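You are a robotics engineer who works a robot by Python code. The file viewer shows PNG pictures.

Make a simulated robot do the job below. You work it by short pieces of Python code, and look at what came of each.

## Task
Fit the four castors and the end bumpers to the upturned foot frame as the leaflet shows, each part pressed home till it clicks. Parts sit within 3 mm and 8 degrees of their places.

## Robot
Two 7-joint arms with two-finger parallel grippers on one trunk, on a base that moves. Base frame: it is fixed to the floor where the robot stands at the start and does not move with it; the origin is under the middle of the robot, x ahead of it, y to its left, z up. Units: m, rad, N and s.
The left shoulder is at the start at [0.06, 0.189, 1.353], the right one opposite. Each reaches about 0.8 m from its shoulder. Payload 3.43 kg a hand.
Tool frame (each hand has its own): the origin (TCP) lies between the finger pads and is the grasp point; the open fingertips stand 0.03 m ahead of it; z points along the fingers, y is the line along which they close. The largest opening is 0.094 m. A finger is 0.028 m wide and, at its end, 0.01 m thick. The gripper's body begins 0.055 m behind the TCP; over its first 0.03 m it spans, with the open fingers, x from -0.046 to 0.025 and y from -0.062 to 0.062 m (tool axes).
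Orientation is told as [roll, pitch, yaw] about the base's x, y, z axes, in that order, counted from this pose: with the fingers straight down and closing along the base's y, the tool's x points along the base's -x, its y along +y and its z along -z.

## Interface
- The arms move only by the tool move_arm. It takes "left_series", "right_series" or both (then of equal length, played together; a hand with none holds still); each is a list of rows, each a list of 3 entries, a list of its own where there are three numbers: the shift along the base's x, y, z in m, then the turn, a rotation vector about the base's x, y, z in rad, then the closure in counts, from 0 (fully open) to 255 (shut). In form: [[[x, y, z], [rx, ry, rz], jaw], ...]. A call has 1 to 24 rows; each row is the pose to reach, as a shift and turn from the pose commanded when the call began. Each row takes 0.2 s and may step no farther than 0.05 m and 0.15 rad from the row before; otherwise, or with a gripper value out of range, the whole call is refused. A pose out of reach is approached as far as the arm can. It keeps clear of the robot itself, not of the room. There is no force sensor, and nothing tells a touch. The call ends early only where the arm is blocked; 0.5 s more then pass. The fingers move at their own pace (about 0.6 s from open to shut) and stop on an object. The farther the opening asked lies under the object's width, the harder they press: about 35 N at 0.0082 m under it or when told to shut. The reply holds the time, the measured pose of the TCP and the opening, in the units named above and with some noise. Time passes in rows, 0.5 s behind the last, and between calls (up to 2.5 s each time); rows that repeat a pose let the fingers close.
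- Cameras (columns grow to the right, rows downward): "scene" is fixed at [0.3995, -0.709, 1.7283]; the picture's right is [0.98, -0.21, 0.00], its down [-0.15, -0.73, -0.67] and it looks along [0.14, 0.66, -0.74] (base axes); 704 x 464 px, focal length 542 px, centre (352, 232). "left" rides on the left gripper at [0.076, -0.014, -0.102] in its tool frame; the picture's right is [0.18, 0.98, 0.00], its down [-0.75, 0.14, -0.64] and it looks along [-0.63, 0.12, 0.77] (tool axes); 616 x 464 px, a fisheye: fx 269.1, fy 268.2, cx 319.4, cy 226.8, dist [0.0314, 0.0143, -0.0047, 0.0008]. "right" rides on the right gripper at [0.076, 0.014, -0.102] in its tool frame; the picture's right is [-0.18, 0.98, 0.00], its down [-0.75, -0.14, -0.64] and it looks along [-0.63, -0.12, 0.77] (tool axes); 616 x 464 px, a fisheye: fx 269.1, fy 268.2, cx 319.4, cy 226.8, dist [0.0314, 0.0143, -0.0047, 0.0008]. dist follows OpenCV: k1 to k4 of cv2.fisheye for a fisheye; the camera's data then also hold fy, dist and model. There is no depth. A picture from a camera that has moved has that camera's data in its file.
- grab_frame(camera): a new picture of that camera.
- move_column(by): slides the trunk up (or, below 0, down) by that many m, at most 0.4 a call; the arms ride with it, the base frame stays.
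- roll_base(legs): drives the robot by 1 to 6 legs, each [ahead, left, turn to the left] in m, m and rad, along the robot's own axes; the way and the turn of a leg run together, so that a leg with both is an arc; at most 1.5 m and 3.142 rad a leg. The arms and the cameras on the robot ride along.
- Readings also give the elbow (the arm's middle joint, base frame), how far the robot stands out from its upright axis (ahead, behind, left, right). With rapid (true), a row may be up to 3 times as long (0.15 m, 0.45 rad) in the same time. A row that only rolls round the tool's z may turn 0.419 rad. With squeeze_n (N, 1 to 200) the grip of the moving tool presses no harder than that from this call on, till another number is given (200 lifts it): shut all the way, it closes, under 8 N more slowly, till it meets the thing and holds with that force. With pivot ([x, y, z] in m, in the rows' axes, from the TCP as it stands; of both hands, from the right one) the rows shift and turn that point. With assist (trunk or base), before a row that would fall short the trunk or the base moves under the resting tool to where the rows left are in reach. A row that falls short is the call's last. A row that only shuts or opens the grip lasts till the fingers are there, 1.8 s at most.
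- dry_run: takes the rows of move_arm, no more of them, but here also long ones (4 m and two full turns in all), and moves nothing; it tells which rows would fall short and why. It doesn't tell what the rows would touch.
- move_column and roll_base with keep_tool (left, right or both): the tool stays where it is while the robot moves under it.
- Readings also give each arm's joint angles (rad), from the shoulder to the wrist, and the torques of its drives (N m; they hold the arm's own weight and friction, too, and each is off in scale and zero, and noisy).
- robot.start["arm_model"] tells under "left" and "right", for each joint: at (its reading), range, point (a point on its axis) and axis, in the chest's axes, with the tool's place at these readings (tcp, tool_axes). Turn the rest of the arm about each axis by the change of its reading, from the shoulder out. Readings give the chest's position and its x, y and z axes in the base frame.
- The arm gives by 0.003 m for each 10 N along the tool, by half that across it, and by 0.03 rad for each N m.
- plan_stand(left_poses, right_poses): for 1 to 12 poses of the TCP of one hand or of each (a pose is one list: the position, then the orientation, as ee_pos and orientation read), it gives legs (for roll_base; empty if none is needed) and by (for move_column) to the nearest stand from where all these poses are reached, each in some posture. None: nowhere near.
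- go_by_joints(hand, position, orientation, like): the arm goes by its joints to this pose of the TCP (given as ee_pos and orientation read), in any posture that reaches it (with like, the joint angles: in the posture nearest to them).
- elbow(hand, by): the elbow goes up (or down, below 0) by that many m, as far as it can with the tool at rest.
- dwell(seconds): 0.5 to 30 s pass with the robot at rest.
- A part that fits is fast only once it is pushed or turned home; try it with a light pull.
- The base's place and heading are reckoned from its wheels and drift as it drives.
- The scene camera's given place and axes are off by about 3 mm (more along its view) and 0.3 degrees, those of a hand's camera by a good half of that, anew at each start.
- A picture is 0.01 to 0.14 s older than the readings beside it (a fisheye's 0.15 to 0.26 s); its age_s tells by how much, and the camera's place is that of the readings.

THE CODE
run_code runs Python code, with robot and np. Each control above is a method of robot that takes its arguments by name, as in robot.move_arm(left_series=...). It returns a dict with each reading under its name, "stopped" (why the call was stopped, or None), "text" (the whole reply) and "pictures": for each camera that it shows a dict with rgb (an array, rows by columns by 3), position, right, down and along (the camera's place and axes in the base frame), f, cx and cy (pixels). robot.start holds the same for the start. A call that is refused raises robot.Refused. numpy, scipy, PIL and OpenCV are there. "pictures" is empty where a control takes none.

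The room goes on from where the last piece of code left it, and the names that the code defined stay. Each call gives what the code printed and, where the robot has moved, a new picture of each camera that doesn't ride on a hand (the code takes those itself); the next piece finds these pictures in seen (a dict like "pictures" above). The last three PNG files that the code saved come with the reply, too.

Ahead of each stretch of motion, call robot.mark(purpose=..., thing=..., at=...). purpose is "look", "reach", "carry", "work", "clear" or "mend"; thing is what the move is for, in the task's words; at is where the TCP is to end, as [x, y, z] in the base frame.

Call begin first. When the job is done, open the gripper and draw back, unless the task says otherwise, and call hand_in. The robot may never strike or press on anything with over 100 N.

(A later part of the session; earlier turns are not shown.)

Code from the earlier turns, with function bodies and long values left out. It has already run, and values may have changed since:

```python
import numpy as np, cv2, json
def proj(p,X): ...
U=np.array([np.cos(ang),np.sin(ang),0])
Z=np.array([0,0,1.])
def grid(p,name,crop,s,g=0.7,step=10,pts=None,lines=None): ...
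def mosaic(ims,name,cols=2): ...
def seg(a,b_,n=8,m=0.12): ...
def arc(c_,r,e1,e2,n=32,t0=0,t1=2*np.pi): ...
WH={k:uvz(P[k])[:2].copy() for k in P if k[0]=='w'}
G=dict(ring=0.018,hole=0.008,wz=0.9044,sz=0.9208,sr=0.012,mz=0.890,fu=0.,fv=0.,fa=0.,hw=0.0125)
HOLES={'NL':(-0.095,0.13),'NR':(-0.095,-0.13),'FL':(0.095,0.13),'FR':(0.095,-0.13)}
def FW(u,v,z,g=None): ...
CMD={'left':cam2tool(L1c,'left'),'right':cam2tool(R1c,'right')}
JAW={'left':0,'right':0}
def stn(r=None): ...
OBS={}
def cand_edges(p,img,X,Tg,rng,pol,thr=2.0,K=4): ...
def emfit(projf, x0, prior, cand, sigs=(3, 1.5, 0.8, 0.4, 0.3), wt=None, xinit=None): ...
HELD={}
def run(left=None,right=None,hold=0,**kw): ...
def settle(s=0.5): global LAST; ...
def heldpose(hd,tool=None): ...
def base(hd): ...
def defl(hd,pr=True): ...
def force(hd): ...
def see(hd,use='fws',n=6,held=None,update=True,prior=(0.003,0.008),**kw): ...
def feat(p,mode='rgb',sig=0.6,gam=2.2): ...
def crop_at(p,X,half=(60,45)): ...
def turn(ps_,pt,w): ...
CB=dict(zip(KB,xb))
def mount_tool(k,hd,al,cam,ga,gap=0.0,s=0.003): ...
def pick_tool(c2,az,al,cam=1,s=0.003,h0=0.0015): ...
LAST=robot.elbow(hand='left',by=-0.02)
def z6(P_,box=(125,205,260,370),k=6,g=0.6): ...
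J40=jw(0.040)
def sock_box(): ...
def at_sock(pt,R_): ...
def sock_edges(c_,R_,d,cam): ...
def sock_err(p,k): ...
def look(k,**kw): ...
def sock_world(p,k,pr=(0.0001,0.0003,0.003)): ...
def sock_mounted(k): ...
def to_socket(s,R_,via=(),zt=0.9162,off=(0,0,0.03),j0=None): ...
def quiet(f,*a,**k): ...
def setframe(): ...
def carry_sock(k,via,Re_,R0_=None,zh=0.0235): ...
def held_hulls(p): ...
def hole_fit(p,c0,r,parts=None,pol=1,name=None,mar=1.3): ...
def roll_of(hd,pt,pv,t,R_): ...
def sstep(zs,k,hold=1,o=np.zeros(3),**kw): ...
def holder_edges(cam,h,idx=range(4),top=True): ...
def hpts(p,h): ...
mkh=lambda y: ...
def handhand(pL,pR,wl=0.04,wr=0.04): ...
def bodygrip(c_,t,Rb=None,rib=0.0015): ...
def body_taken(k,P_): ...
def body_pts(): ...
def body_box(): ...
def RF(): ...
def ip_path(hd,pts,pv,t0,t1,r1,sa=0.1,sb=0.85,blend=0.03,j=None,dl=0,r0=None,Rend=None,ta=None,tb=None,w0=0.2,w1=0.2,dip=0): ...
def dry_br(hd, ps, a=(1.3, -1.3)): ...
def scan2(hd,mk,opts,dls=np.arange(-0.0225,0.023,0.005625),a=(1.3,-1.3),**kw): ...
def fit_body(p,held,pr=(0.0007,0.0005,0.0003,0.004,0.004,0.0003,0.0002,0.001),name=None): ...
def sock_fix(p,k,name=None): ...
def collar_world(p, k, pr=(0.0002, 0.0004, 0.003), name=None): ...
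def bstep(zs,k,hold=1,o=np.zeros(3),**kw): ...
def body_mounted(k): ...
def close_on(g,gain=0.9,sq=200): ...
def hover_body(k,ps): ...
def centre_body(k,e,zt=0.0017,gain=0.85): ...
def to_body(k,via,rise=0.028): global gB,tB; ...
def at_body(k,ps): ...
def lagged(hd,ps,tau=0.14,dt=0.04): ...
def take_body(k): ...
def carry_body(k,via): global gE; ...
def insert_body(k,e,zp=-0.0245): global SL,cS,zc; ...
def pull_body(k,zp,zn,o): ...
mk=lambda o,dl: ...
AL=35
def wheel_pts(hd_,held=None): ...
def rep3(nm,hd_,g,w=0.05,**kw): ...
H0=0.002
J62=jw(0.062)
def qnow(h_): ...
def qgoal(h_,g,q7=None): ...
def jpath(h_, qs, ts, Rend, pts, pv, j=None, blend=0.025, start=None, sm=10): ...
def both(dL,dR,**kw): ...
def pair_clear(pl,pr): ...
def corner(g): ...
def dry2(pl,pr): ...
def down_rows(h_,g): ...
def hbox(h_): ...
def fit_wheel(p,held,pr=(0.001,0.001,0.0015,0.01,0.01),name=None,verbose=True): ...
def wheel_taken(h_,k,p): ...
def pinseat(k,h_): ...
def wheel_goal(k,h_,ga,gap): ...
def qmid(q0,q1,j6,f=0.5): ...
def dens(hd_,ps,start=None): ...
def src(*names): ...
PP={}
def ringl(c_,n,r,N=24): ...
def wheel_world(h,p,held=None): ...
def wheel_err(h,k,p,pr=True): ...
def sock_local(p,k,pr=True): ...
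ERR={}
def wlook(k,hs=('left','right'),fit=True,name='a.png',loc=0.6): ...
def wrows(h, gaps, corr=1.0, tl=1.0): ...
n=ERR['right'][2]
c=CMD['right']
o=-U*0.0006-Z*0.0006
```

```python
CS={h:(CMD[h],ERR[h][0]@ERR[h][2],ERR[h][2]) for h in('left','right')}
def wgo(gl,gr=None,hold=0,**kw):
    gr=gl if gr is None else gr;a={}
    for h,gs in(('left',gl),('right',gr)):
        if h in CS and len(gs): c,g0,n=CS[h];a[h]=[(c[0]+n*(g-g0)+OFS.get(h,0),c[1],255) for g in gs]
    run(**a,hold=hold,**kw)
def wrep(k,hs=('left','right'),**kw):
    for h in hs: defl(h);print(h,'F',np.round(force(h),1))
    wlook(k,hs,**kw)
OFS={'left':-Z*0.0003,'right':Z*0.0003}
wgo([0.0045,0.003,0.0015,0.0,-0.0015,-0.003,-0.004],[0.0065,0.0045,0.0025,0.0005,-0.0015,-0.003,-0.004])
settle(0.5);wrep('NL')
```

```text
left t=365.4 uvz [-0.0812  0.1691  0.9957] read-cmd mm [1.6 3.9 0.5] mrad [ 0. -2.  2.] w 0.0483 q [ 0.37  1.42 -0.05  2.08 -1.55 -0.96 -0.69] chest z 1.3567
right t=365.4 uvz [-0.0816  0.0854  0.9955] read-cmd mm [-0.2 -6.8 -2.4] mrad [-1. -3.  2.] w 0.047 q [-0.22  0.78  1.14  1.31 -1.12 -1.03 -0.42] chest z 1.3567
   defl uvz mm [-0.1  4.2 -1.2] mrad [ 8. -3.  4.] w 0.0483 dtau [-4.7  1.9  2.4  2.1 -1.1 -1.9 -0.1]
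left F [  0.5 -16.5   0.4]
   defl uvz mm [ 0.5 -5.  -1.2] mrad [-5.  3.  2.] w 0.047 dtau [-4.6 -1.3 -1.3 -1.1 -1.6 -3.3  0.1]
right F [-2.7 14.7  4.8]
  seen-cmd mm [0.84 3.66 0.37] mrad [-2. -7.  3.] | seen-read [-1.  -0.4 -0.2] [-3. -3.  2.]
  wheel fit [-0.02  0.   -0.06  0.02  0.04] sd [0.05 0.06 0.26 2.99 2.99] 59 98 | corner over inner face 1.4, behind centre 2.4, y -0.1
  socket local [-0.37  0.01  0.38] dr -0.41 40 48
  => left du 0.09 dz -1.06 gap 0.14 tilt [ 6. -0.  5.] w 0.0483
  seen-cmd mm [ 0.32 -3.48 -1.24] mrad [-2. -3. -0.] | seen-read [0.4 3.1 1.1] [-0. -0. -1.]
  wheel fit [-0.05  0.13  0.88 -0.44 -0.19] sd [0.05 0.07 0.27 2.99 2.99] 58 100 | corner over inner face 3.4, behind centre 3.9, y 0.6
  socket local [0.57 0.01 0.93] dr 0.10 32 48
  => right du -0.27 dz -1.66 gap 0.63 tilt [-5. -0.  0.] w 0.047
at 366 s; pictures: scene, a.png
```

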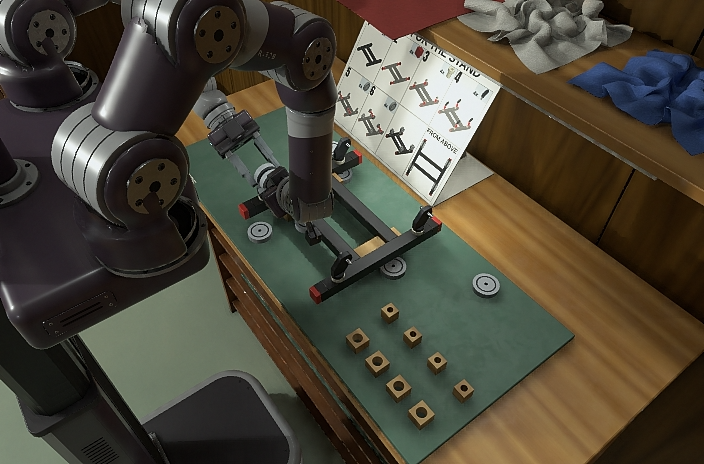

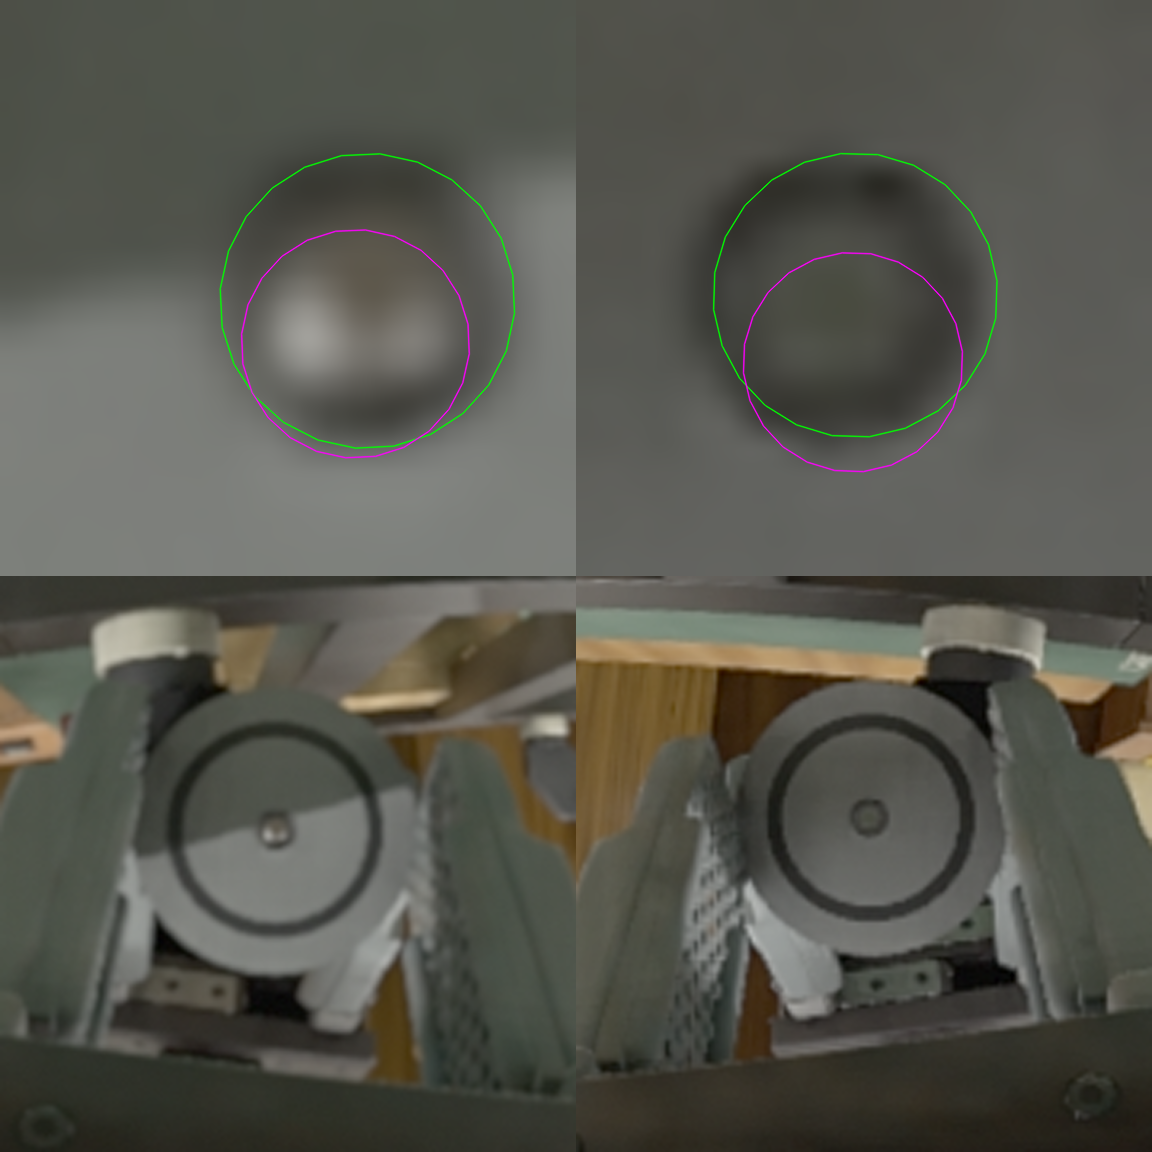

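```python
H_before={h:HELD[h] for h in CS}
wgo([-0.002,-0.0005,0.0002],[-0.0015,0.0002,0.001])
wgo([0.0002,0.0002,0.0012,0.0024,0.0036,0.0048],[0.001,0.001,0.002,0.0032,0.0044,0.0056],hold=1,squeeze_n=2)
settle(0.5)
def wheel_fixed(h,k,p):
    # wheel fitted in the world from its seat: how far is it from home?
    s,n=pinseat(k,h);t,R_=p['tool'];Rw=R_@HELD[h][1];held=(R_.T@(s+n*0.0003-t),HELD[h][1])
    (c_,Rh),y=fit_wheel(p,held,pr=(0.001,0.001,0.003,0.003,0.003));e=t+R_@c_-s
    print('  => %s wheel from seat du %.2f dz %.2f gap %.2f | slipped in hand %.2f mm'%(h,e@RF()[:,0]*1e3,e[2]*1e3,e@n*1e3,-(c_-H_before[h][0])@H_before[h][1][:,2]*1e3));return c_,Rh
def wcheck(k,hs=('left','right')):
    for h in hs:
        defl(h);print(h,'F',np.round(force(h),1));PP[h]=see(h,held=hbox(h),update=False,quiet=True);wheel_fixed(h,k[h] if isinstance(k,dict) else k,PP[h])
    mosaic([z6(PP[h],(120,300,230,410),4.5,0.6) for h in hs],'a.png',2)
wcheck('NL')
```

```text
left t=366.6 uvz [-0.0811  0.1692  0.9959] read-cmd mm [ 1.7 -0.2  0.7] mrad [-3. -2. -1.] w 0.0483 q [ 0.37  1.42 -0.05  2.08 -1.55 -0.96 -0.69] chest z 1.3561
right t=366.6 uvz [-0.0816  0.0855  0.9957] read-cmd mm [-0.2 -1.7 -2.2] mrad [ 1. -5. -0.] w 0.047 q [-0.22  0.78  1.13  1.31 -1.12 -1.03 -0.42] chest z 1.3561
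left t=368.1 uvz [-0.0828  0.1712  0.9968] read-cmd mm [-0.  -2.7  1.6] mrad [-6.  2. -3.] w 0.0494 q [ 0.38  1.42 -0.05  2.07 -1.58 -0.96 -0.67] chest z 1.3563
right t=368.1 uvz [-0.0817  0.08    0.9972] read-cmd mm [-0.3 -2.6 -0.7] mrad [ 7. -8. -0.] w 0.0479 q [-0.2   0.78  1.14  1.32 -1.13 -1.03 -0.43] chest z 1.3563
   defl uvz mm [-1.9 -2.  -0.1] mrad [ 1.  3. -1.] w 0.0492 dtau [ 1.2 -0.6 -0.3 -0.6  0.2  0.4 -0. ]
left F [-0.4  4.2  0.3]
  seen-cmd mm [ 0.74 -1.74  1.8 ] mrad [-12.   0.  -2.] | seen-read [ 0.9  0.6 -0.1] [-5. -2.  1.]
  wheel fit [-0.96  0.3  -0.26  0.16  0.32] sd [0.05 0.06 0.27 2.99 2.99] 66 98 | corner over inner face 4.3, behind centre 4.0, y -0.2
  => left wheel from seat du 0.54 dz -0.85 gap 0.03 | slipped in hand 2.92 mm
   defl uvz mm [ 0.1 -1.   0.4] mrad [ 2. -3. -0.] w 0.0479 dtau [-0.2  0.1 -0.1 -0.1  0.  -0.  -0. ]
right F [ 0.3  0.9 -0.6]
  seen-cmd mm [-0.3  -0.39  0.51] mrad [ 4. -6.  0.] | seen-read [0.1 2.2 1.1] [-1.  2.  2.]
  wheel fit [-0.82  0.04  4.54 -0.4   0.7 ] sd [0.05 0.09 0.28 2.99 2.99] 53 100 | corner over inner face 5.3, behind centre 5.5, y 0.4
  => right wheel from seat du 0.18 dz -0.81 gap 4.84 | slipped in hand 1.94 mm
at 369 s; pictures: scene, a.png
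```

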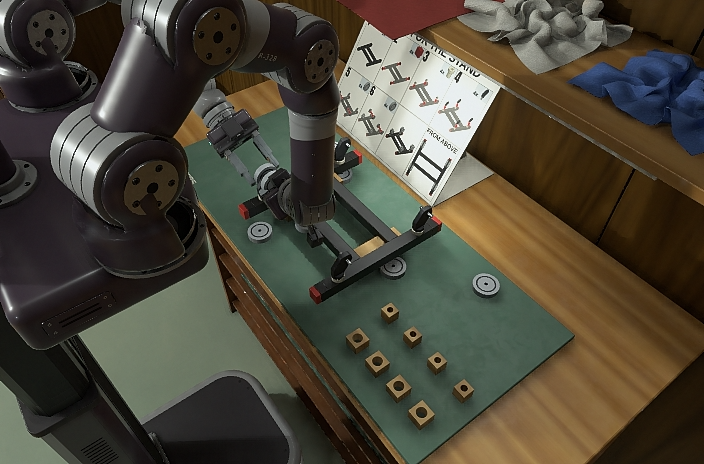

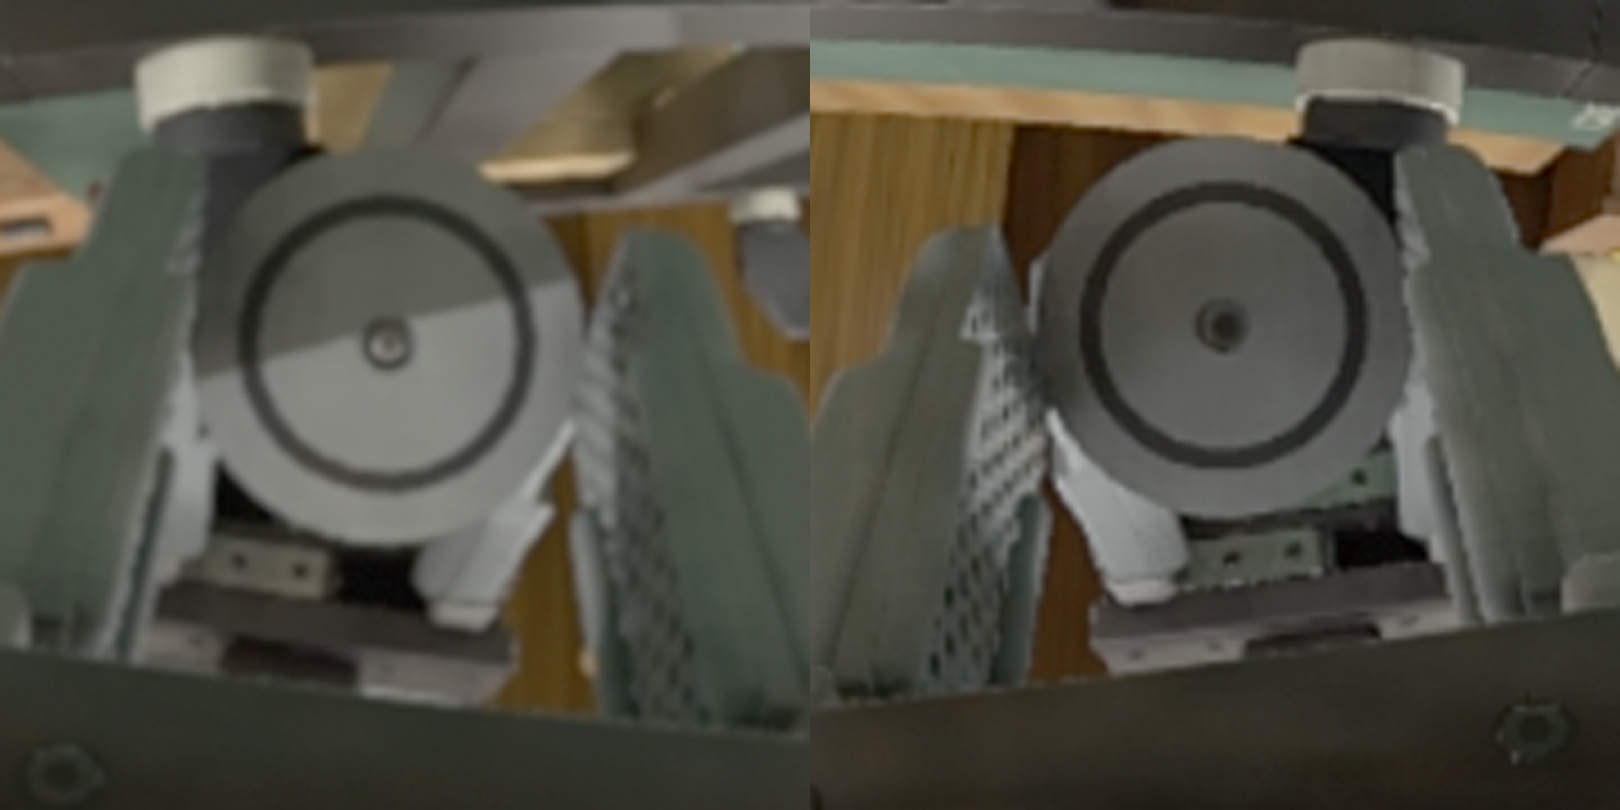

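```python
CB['za']=0.0347;CB['ua']=0.0173
for h in('left','right'): HELD[h]=wheel_fixed(h,'NL',PP[h])
robot.mark(purpose='mend',thing='inner wheel of the near-left castor',at=list(map(float,CMD['right'][0]+CS['right'][2]*0.012)))
wgo([0.0036,0.0028],[])
wgo([],[0.0056,0.008,0.012,0.016,0.018],squeeze_n=200)
settle(0.5)
HELD['right'],_=fit_wheel(see('right',held=hbox('right'),update=False,quiet=True),HELD['right'],pr=(0.001,0.001,0.001,0.01,0.01))
wlook('NL',loc=0)
for h in('left','right'): defl(h);print(h,'F',np.round(force(h),1))
```

```text
wheel fit [-0.02 -0.33 -0.19  0.01  0.04] sd [0.05 0.06 0.28 2.99 2.99] 62 98 | corner over inner face 4.2, behind centre 4.1, y -0.1
  => left wheel from seat du -0.31 dz -0.10 gap 0.11 | slipped in hand 2.74 mm
  wheel fit [-0.05  0.14  4.48 -0.46  0.38] sd [0.05 0.09 0.28 2.99 2.99] 54 100 | corner over inner face 5.4, behind centre 5.6, y 0.4
  => right wheel from seat du -0.12 dz -0.09 gap 4.78 | slipped in hand 2.00 mm
left t=369.8 uvz [-0.083   0.171   0.9971] read-cmd mm [-0.2 -0.9  1.9] mrad [-7.  1.  1.] w 0.0491 q [ 0.38  1.42 -0.05  2.07 -1.57 -0.96 -0.67] chest z 1.3559
right t=371.2 uvz [-0.0821  0.0687  0.9979] read-cmd mm [-0.7 -1.5 -0. ] mrad [ 5. -8. -3.] w 0.0476 q [-0.15  0.78  1.14  1.32 -1.18 -1.03 -0.44] chest z 1.3559
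  seen-cmd mm [-0.66  0.55  0.09] mrad [ 2. -5.  0.] | seen-read [0.1 1.9 0. ] [-2.  1. -1.]
  wheel fit [-0.04  0.07 -0.01 -5.32  1.52] sd [0.05 0.08 0.28 9.74 9.64] 58 100 | corner over inner face 5.4, behind centre 5.6, y 0.4
  seen-cmd mm [ 0.34 -0.09  2.07] mrad [-9. -0.  1.] | seen-read [ 0.5  0.9 -0. ] [-2. -3.  1.]
  wheel fit [-0.22  0.05  0.22  0.06  0.2 ] sd [0.05 0.06 0.26 2.99 2.99] 62 98 | corner over inner face 3.9, behind centre 4.3, y -0.0
  socket local [-0.47  0.01  0.39] dr -0.61 47 48
  => left du -0.32 dz -0.06 gap -0.06 tilt [-1.  0.  5.] w 0.0491
  seen-cmd mm [-0.67  0.58  0.08] mrad [ 2. -5.  0.] | seen-read [0.1 1.9 0. ] [-2.  1. -1.]
  wheel fit [ 0.01 -0.01  0.   -0.43  0.17] sd [0.05 0.08 0.26 2.99 2.99] 57 100 | corner over inner face 5.4, behind centre 5.6, y 0.4
  socket local [0.82 0.01 0.44] dr 0.15 41 48
  => right du -0.59 dz -0.62 gap 16.11 tilt [-2. -0. -8.] w 0.0476
   defl uvz mm [-2.  -0.7  0.2] mrad [-0.  4.  2.] w 0.0491 dtau [-0.7  0.7  1.1  0.7 -0.4 -0.  -0. ]
left F [-1.6 -2.  -0. ]
   defl uvz mm [-0.2  0.2  1.1] mrad [1. 0. 3.] w 0.0476 dtau [-0.   0.5  0.1 -0.1  0.  -0.  -0.1]
right F [ 0.3  0.7 -1.5]
at 372 s; pictures: scene, a.png
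```

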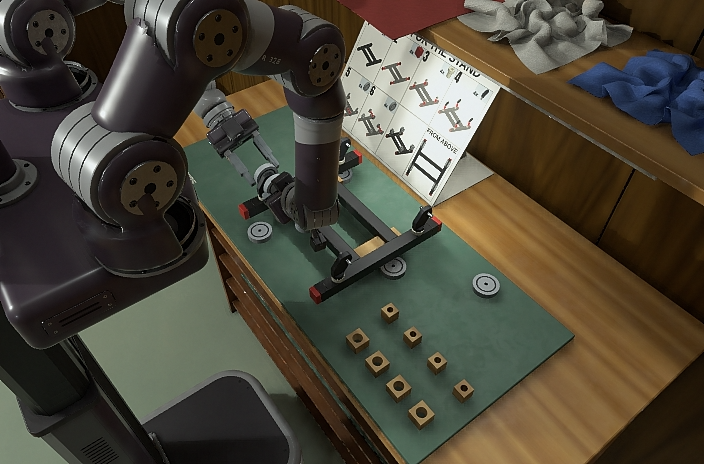

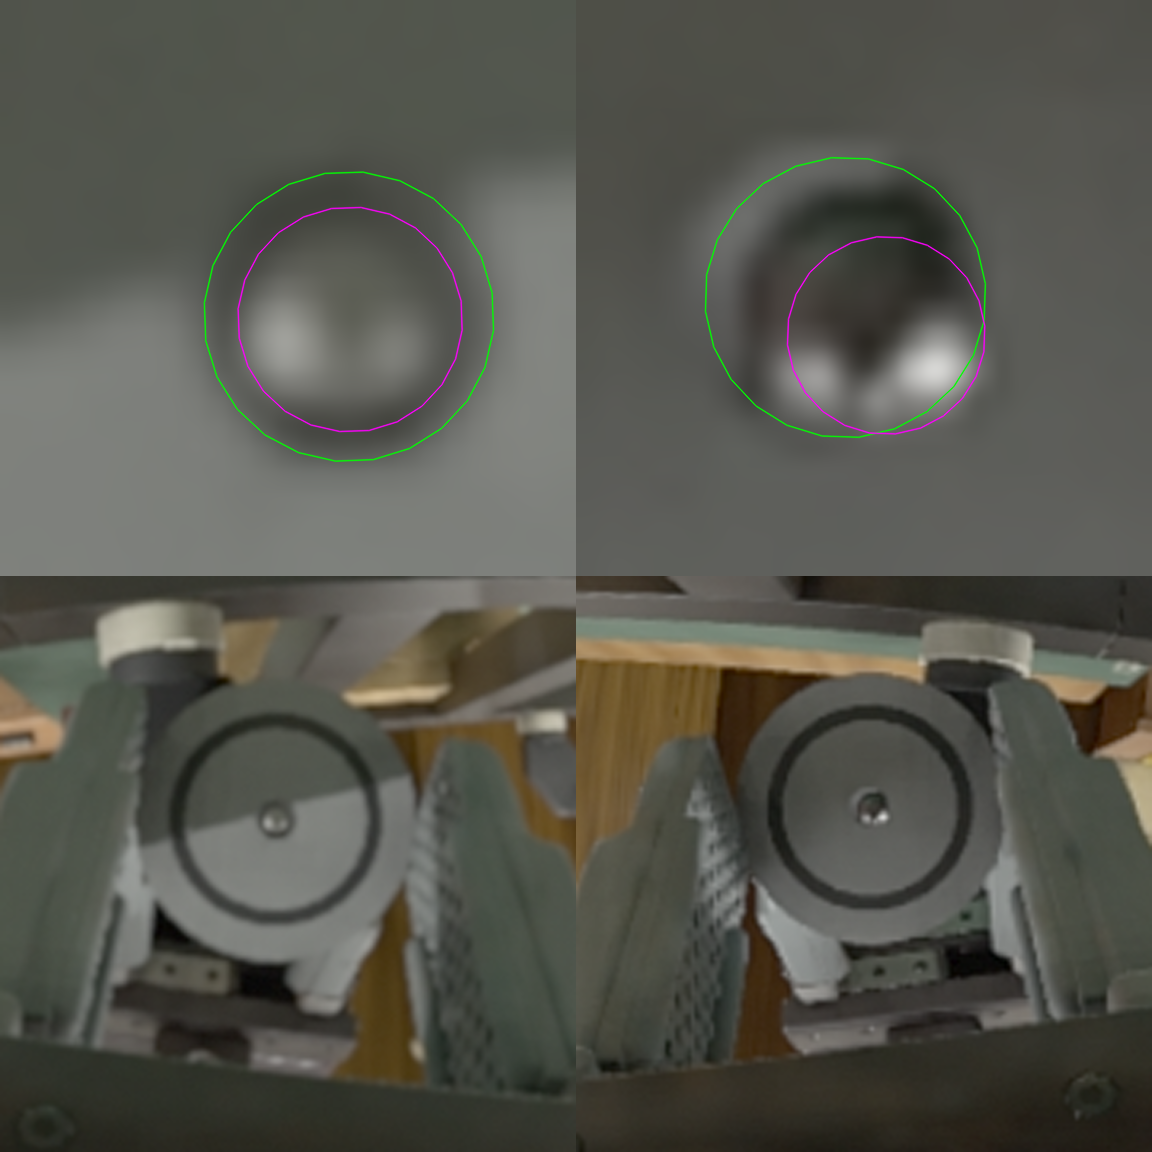

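```python
base('right')
run(right=wrows('right',[0.0142,0.012,0.010,0.008,0.0065],corr=0.6,tl=0.5))
settle(0.5);wrep('NL',('right',),loc=0)
```

```text
right t=373.6 uvz [-0.0805  0.0772  0.9979] read-cmd mm [ 0.4 -2.6 -0.3] mrad [ 2. -6.  5.] w 0.0476 q [-0.18  0.78  1.13  1.32 -1.16 -1.03 -0.43] chest z 1.3559
   defl uvz mm [ 1.2 -1.2 -0.3] mrad [-2. -0.  4.] w 0.0476 dtau [-0.1 -0.3  0.1  0.2 -0.  -0.1  0. ]
right F [-0.6 -0.4  1.3]
  seen-cmd mm [-0.42 -0.12 -0.14] mrad [-0. -4.  6.] | seen-read [-0.7  2.5  0.2] [-3.  2.  1.]
  wheel fit [-0.04  0.04  0.13 -0.43 -0.11] sd [0.04 0.07 0.25 2.99 2.99] 64 100 | corner over inner face 5.3, behind centre 5.7, y 0.4
  socket local [0.56 0.01 0.74] dr 0.09 34 48
  => right du -0.14 dz -0.54 gap 7.39 tilt [-3.  0.  1.] w 0.0476
at 374 s; pictures: scene, a.png
```

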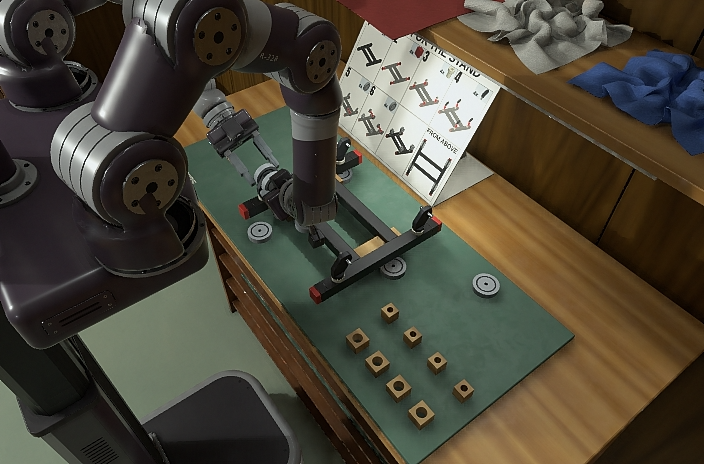

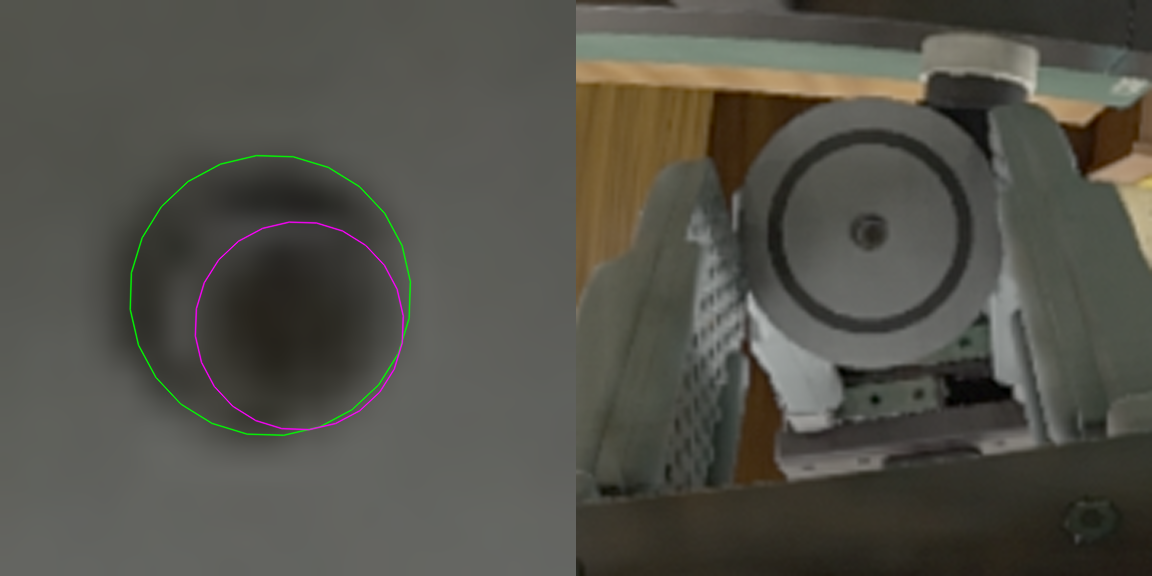

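```python
CS['right']=(CMD['right'],ERR['right'][0]@ERR['right'][2],ERR['right'][2]);OFS['right']=Z*0.0002
base('right')
robot.mark(purpose='work',thing='inner wheel of the near-left castor',at=list(map(float,wrows('right',[0.0])[0][0])))
wgo([0.0028,0.0028,0.0028,0.0028,0.0023,0.0018,0.0014,0.0012],[0.0062,0.0045,0.0027,0.0010,-0.0006,-0.0022,-0.0036,-0.0046],squeeze_n=4)
settle(0.5);wrep('NL',loc=0,fit=False)
H_before={h:HELD[h] for h in CS}
for h in CS: HELD[h]=wheel_fixed(h,'NL',PP[h])
```

```text
left t=376.2 uvz [-0.0826  0.1702  0.996 ] read-cmd mm [ 0.2 -0.1  0.8] mrad [-5.  1.  2.] w 0.0491 q [ 0.38  1.42 -0.05  2.07 -1.56 -0.96 -0.68] chest z 1.3566
right t=376.2 uvz [-0.0825  0.0887  0.9993] read-cmd mm [-1.6 -3.1  0.9] mrad [10.  3.  4.] w 0.0482 q [-0.22  0.78  1.13  1.31 -1.13 -1.03 -0.41] chest z 1.3566
   defl uvz mm [-1.5 -0.  -0.8] mrad [2. 3. 4.] w 0.0491 dtau [-0.6  0.9  1.1  1.1 -0.6  0.1 -0. ]
left F [-2.5 -1.2  0.5]
   defl uvz mm [-2.  -0.3  1.2] mrad [ 6.  7. -4.] w 0.0482 dtau [-0.9 -0.2 -0.2 -0.2 -0.3 -0.3  0. ]
right F [-0.3  2.9  0.2]
  seen-cmd mm [ 0.79 -0.03  1.83] mrad [-8.  1.  2.] | seen-read [0.5 0.2 0.7] [-3. -1. -0.]
  socket local [ 0.46 -0.01  0.44] dr -0.41 42 48
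  => left du 0.59 dz -0.33 gap -1.53 tilt [ 1. -0.  4.] w 0.0491
  seen-cmd mm [-0.68 -1.53  0.48] mrad [4. 3. 3.] | seen-read [ 1.1  1.3 -0.5] [-4.  1.  1.]
  socket local [0.75 0.01 0.98] dr 0.10 32 48
  => right du -0.19 dz 0.37 gap -3.35 tilt [ 2.  0. -2.] w 0.0482
  wheel fit [ 0.01 -0.26 -0.26 -0.09  0.05] sd [0.05 0.07 0.28 2.99 2.99] 61 98 | corner over inner face 2.5, behind centre 4.0, y -0.1
  => left wheel from seat du -0.26 dz -0.06 gap 0.04 | slipped in hand -1.44 mm
  wheel fit [-0.32  0.13 -0.15 -0.6  -0.08] sd [0.04 0.08 0.25 2.99 2.98] 63 100 | corner over inner face 1.8, behind centre 6.4, y 0.5
  => right wheel from seat du -0.03 dz -0.34 gap 0.15 | slipped in hand -3.50 mm
at 377 s; pictures: scene, a.png
```

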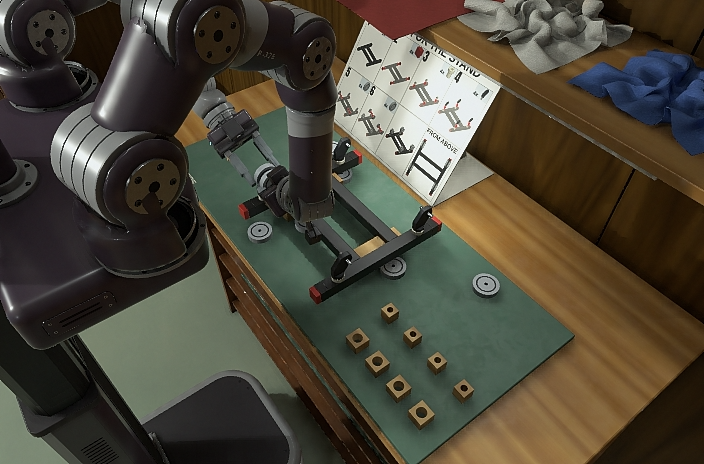

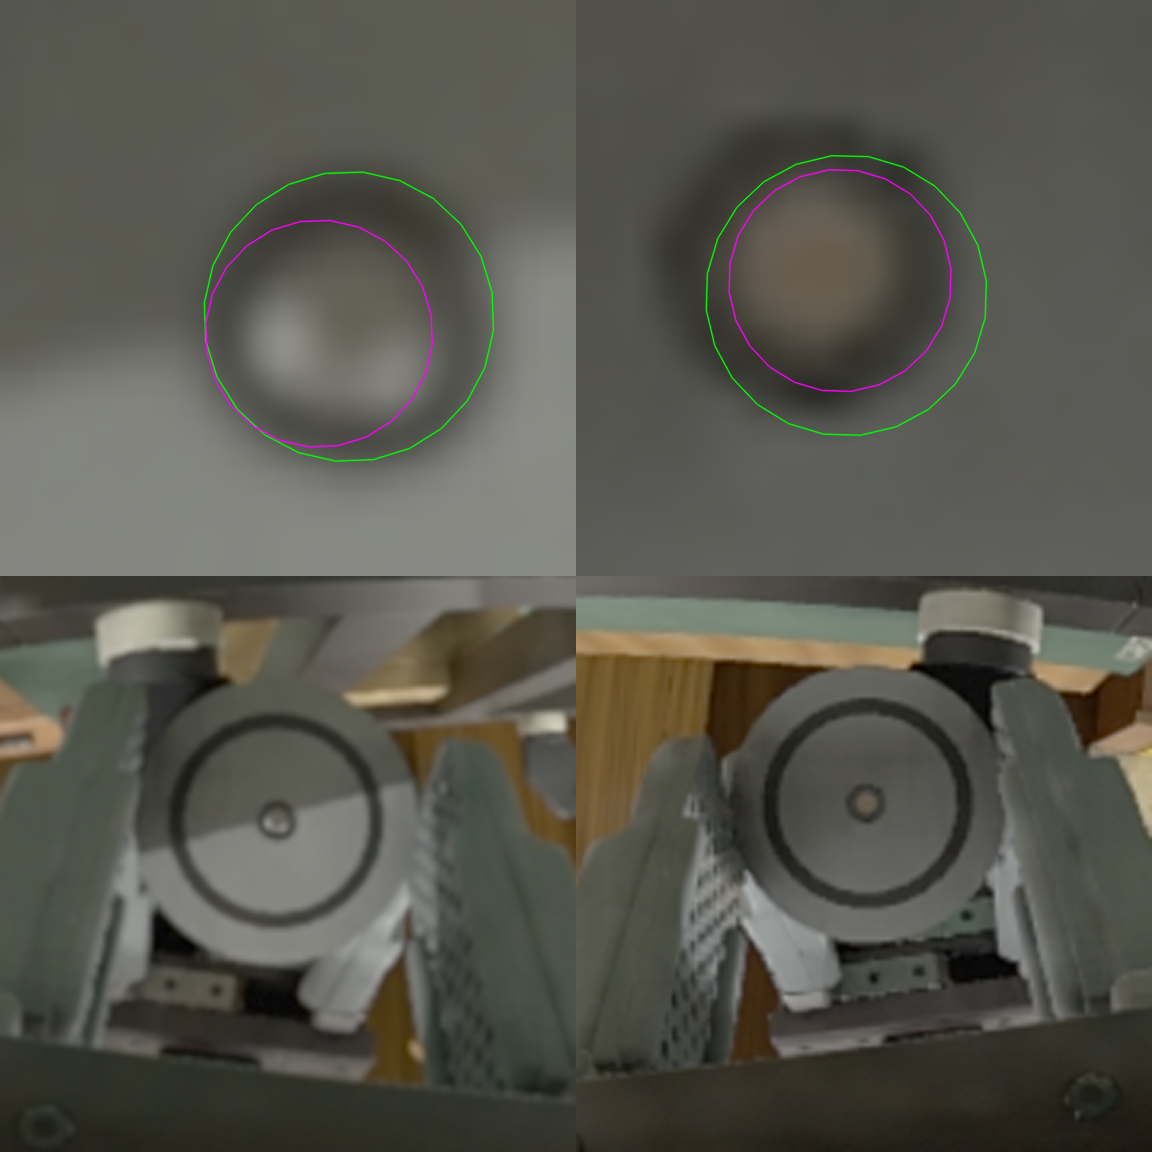

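```python
H_before={h:HELD[h] for h in CS}
wgo([0.0015,0.0017,0.0026,0.0036,0.0046,0.0054],[-0.004,-0.0036,-0.0024,-0.0012,0.0,0.001],hold=1,squeeze_n=2)
settle(0.5);wcheck('NL')
```

```text
left t=378.4 uvz [-0.0815  0.1732  0.9966] read-cmd mm [ 1.3 -1.3  1.4] mrad [-6.  1.  1.] w 0.0492 q [ 0.39  1.42 -0.05  2.07 -1.57 -0.96 -0.67] chest z 1.3564
right t=378.4 uvz [-0.0809  0.0831  0.9985] read-cmd mm [-0.  -3.1  0.1] mrad [8. 0. 3.] w 0.0482 q [-0.21  0.79  1.13  1.31 -1.14 -1.03 -0.41] chest z 1.3564
   defl uvz mm [-0.4 -1.1 -0.3] mrad [1. 2. 3.] w 0.0491 dtau [ 0.3  0.6  0.6  0.4 -0.3  0.5 -0. ]
left F [-2.1  1.7 -0.7]
  seen-cmd mm [ 0.31 -0.91  1.9 ] mrad [-11.  -1.   2.] | seen-read [-1.1  0.5  0.2] [-6. -2.  1.]
  wheel fit [-0.02 -0.28  0.   -0.04  0.07] sd [0.05 0.06 0.28 2.99 2.99] 63 98 | corner over inner face 5.6, behind centre 4.2, y -0.0
  => left wheel from seat du -0.27 dz -0.10 gap 0.30 | slipped in hand 3.09 mm
   defl uvz mm [-0.4 -0.5  0.4] mrad [ 5.  6. -2.] w 0.0485 dtau [ 1.4 -0.4 -0.7 -0.2  0.4  0.4  0. ]
right F [ 1.6 -3.5  0.4]
  seen-cmd mm [-0.35  0.64 -0.32] mrad [6. 2. 4.] | seen-read [-0.2  3.6 -0.5] [-1.  2.  1.]
  wheel fit [-0.25  0.05  0.25 -0.43  0.04] sd [0.04 0.08 0.28 2.99 2.99] 61 100 | corner over inner face 4.9, behind centre 5.5, y 0.4
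  => right wheel from seat du 0.02 dz -0.25 gap 0.55 | slipped in hand 3.13 mm
at 379 s; pictures: scene, a.png
```

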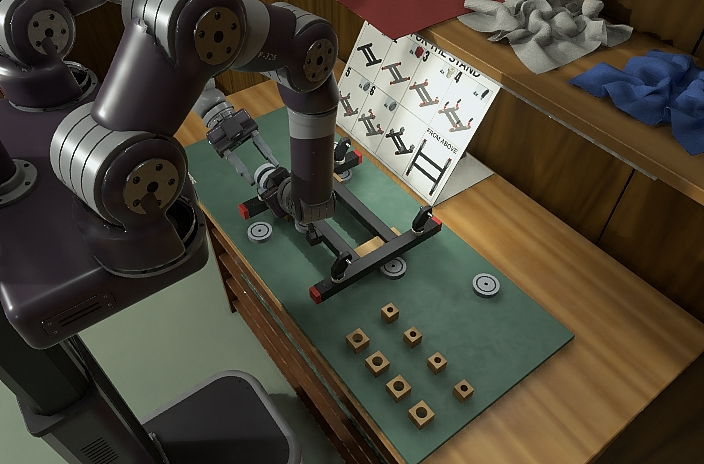

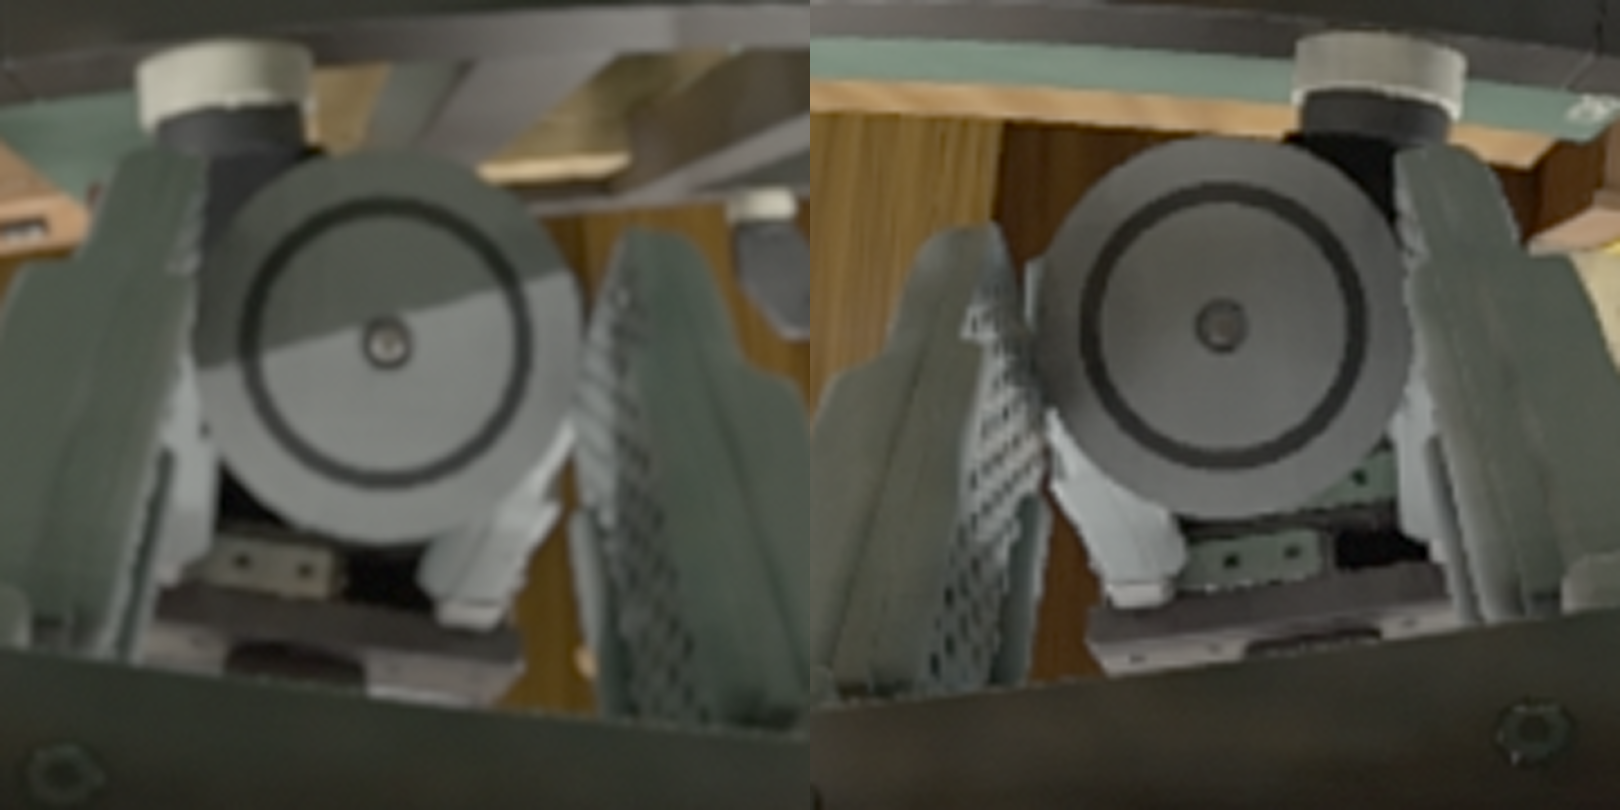

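```python
def wheel_mounted(k,h):
    sg=1 if h=='left' else -1;OBS['w'+k+h[0]]=('cyl',[HOLES[k][0]+CB['ua'],HOLES[k][1]+sg*0.0114,0.953+CB['za']],1,0.025,0.006);HELD.pop(h,None)
for h in('left','right'): wheel_mounted('NL',h);CMD[h]=PP[h]['tool']
st=stn();print(WH,J62,J40)
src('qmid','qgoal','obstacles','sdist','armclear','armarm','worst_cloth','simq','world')
for az in(30,40,50,55,60,65,70,80):
    rep3('w2 az%d'%az,'left',pick_tool(WH['w2'],az,AL,1,h0=H0),w=0.058)
for az in(-15,0,15,30,45,60):
    rep3('w8 az%d'%az,'right',pick_tool(WH['w8'],az,AL,1,h0=H0),w=0.062)
for h in('left','right'):
    for ga in(0,15,30): rep3('NR ga%d'%ga,h,mount_tool('NR',h,AL,1,ga,0.02))
```

```text
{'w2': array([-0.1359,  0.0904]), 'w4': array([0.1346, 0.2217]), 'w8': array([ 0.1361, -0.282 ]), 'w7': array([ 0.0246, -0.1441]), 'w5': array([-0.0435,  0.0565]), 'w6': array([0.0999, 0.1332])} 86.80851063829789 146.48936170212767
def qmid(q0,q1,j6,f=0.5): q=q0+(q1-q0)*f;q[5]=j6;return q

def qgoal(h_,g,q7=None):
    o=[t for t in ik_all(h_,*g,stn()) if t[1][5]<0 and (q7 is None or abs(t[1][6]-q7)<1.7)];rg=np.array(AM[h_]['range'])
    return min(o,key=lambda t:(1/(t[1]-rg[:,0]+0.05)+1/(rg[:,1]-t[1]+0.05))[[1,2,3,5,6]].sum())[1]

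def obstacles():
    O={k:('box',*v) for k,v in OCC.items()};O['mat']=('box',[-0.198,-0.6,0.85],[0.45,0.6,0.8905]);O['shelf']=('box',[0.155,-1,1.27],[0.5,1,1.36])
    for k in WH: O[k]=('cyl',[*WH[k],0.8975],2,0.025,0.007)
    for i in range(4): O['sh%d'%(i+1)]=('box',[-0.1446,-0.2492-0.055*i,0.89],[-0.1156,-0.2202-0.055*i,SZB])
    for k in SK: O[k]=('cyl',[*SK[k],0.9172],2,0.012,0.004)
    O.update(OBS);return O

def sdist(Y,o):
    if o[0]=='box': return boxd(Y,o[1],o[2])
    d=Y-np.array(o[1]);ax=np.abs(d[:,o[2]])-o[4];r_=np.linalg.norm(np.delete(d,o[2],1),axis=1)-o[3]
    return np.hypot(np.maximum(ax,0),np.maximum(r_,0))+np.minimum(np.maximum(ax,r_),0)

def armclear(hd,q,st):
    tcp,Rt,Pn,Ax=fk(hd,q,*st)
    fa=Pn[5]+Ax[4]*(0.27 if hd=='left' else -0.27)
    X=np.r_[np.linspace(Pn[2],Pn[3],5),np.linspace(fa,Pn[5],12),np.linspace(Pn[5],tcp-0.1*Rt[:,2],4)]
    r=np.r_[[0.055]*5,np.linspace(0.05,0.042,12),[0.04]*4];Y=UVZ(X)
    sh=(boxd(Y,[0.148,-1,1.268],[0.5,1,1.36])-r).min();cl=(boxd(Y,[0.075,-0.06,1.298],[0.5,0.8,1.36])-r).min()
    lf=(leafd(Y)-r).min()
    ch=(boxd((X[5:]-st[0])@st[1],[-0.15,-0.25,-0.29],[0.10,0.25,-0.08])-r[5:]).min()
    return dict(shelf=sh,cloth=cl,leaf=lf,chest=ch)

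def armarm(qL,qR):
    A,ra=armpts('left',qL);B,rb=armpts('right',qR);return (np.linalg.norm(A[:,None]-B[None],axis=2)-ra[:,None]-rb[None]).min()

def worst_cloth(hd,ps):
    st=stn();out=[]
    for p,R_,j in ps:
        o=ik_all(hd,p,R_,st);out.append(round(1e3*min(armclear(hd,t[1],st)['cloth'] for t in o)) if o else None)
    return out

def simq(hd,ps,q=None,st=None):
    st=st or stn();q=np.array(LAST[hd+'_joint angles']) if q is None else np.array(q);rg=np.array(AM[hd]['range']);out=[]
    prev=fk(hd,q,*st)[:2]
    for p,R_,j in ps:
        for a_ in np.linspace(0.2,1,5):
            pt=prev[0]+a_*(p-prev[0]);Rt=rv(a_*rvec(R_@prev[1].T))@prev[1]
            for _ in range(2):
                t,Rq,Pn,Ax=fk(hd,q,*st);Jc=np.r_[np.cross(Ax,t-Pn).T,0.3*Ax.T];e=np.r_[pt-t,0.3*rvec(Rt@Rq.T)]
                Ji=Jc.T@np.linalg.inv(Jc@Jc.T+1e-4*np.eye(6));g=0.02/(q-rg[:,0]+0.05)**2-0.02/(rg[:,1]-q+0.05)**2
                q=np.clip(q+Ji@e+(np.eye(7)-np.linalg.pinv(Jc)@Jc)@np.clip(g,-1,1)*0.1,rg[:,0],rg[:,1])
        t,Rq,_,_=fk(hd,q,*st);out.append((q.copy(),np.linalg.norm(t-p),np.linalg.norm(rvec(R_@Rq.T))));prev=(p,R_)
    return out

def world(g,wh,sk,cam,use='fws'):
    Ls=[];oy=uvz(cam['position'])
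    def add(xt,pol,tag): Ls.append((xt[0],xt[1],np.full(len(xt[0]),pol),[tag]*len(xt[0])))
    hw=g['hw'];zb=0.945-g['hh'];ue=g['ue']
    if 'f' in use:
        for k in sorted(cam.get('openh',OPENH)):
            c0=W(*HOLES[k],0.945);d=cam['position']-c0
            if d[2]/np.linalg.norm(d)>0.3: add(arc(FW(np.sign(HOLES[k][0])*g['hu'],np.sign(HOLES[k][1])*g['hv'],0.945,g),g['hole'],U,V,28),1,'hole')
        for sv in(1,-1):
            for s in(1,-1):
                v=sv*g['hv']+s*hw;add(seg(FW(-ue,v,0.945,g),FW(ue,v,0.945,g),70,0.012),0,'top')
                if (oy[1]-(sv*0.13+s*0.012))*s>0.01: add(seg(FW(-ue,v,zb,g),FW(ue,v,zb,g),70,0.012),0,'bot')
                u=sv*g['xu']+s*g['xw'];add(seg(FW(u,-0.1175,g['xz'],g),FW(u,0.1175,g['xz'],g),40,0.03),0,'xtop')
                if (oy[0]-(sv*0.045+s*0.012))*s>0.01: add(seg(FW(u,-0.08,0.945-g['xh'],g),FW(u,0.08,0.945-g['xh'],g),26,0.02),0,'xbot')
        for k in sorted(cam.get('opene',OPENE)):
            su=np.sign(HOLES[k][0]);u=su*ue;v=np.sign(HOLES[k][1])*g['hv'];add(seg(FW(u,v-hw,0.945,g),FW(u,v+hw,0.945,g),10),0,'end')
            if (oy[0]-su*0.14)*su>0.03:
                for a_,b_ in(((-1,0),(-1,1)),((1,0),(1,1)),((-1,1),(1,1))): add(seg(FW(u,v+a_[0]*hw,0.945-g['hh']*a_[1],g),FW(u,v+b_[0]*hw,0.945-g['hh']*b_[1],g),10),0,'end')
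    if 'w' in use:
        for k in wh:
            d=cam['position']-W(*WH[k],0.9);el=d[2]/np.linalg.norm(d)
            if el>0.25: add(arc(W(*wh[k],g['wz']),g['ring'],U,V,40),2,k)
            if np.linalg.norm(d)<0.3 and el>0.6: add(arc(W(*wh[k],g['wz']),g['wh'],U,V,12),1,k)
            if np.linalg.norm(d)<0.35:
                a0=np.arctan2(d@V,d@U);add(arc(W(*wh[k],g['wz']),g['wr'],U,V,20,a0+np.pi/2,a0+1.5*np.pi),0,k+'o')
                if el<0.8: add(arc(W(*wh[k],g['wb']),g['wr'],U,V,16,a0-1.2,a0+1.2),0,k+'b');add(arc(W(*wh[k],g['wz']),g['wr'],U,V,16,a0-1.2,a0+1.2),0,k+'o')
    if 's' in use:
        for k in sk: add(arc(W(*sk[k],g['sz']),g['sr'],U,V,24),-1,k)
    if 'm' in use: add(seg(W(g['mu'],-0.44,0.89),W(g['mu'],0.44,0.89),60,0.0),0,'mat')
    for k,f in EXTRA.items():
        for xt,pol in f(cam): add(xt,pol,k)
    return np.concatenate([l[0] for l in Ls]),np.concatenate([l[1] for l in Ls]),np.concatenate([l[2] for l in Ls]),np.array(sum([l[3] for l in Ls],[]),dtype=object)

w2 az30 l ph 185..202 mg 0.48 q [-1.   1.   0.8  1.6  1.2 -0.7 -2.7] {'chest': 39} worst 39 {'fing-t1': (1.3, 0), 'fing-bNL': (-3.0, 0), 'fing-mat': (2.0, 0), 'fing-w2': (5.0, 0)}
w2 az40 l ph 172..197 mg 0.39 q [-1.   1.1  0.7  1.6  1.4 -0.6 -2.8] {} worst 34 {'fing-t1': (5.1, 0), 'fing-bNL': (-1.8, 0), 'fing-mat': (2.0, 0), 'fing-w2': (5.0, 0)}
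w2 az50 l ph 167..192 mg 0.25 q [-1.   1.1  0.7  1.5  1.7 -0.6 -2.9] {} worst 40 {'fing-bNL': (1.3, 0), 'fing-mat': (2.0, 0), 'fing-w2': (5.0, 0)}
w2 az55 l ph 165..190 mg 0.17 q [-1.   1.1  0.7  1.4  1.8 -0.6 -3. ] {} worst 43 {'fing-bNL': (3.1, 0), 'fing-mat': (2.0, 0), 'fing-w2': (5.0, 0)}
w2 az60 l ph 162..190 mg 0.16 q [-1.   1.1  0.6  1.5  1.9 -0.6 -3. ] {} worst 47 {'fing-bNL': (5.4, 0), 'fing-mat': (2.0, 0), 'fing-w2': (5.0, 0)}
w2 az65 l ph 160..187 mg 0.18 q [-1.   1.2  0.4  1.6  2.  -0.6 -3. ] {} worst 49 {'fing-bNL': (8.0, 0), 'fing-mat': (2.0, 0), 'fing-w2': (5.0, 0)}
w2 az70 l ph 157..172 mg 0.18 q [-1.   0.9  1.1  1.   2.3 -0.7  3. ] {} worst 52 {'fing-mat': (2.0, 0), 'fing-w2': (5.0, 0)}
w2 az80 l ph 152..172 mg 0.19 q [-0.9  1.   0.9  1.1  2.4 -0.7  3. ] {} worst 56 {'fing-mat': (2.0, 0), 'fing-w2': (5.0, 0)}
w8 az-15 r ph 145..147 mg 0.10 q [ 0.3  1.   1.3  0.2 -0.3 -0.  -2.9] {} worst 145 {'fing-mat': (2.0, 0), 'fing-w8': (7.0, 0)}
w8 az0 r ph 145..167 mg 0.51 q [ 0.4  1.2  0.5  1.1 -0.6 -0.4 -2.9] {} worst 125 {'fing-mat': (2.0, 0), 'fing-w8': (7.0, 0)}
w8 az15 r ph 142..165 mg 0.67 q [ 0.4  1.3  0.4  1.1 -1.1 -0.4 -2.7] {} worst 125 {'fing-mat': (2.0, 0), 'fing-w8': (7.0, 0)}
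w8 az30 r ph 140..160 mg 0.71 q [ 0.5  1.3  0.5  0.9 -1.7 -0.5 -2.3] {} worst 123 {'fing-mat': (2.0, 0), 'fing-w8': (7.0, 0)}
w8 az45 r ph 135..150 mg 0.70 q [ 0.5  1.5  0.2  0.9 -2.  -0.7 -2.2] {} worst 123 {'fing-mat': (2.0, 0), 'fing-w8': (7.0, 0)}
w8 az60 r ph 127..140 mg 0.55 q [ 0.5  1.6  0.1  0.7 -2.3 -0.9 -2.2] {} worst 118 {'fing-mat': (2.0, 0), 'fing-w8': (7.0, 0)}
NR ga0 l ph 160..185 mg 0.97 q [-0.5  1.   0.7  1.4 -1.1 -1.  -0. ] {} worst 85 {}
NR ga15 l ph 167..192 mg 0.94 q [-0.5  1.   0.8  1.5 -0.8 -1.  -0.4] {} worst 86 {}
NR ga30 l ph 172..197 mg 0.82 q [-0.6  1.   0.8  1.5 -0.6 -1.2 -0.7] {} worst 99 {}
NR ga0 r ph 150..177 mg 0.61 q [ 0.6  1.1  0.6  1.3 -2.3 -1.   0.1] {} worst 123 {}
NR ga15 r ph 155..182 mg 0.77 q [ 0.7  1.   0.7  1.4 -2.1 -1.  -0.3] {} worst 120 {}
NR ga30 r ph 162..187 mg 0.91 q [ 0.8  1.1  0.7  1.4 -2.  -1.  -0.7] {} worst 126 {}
at 379 s; pictures: none, as the robot has not moved
```

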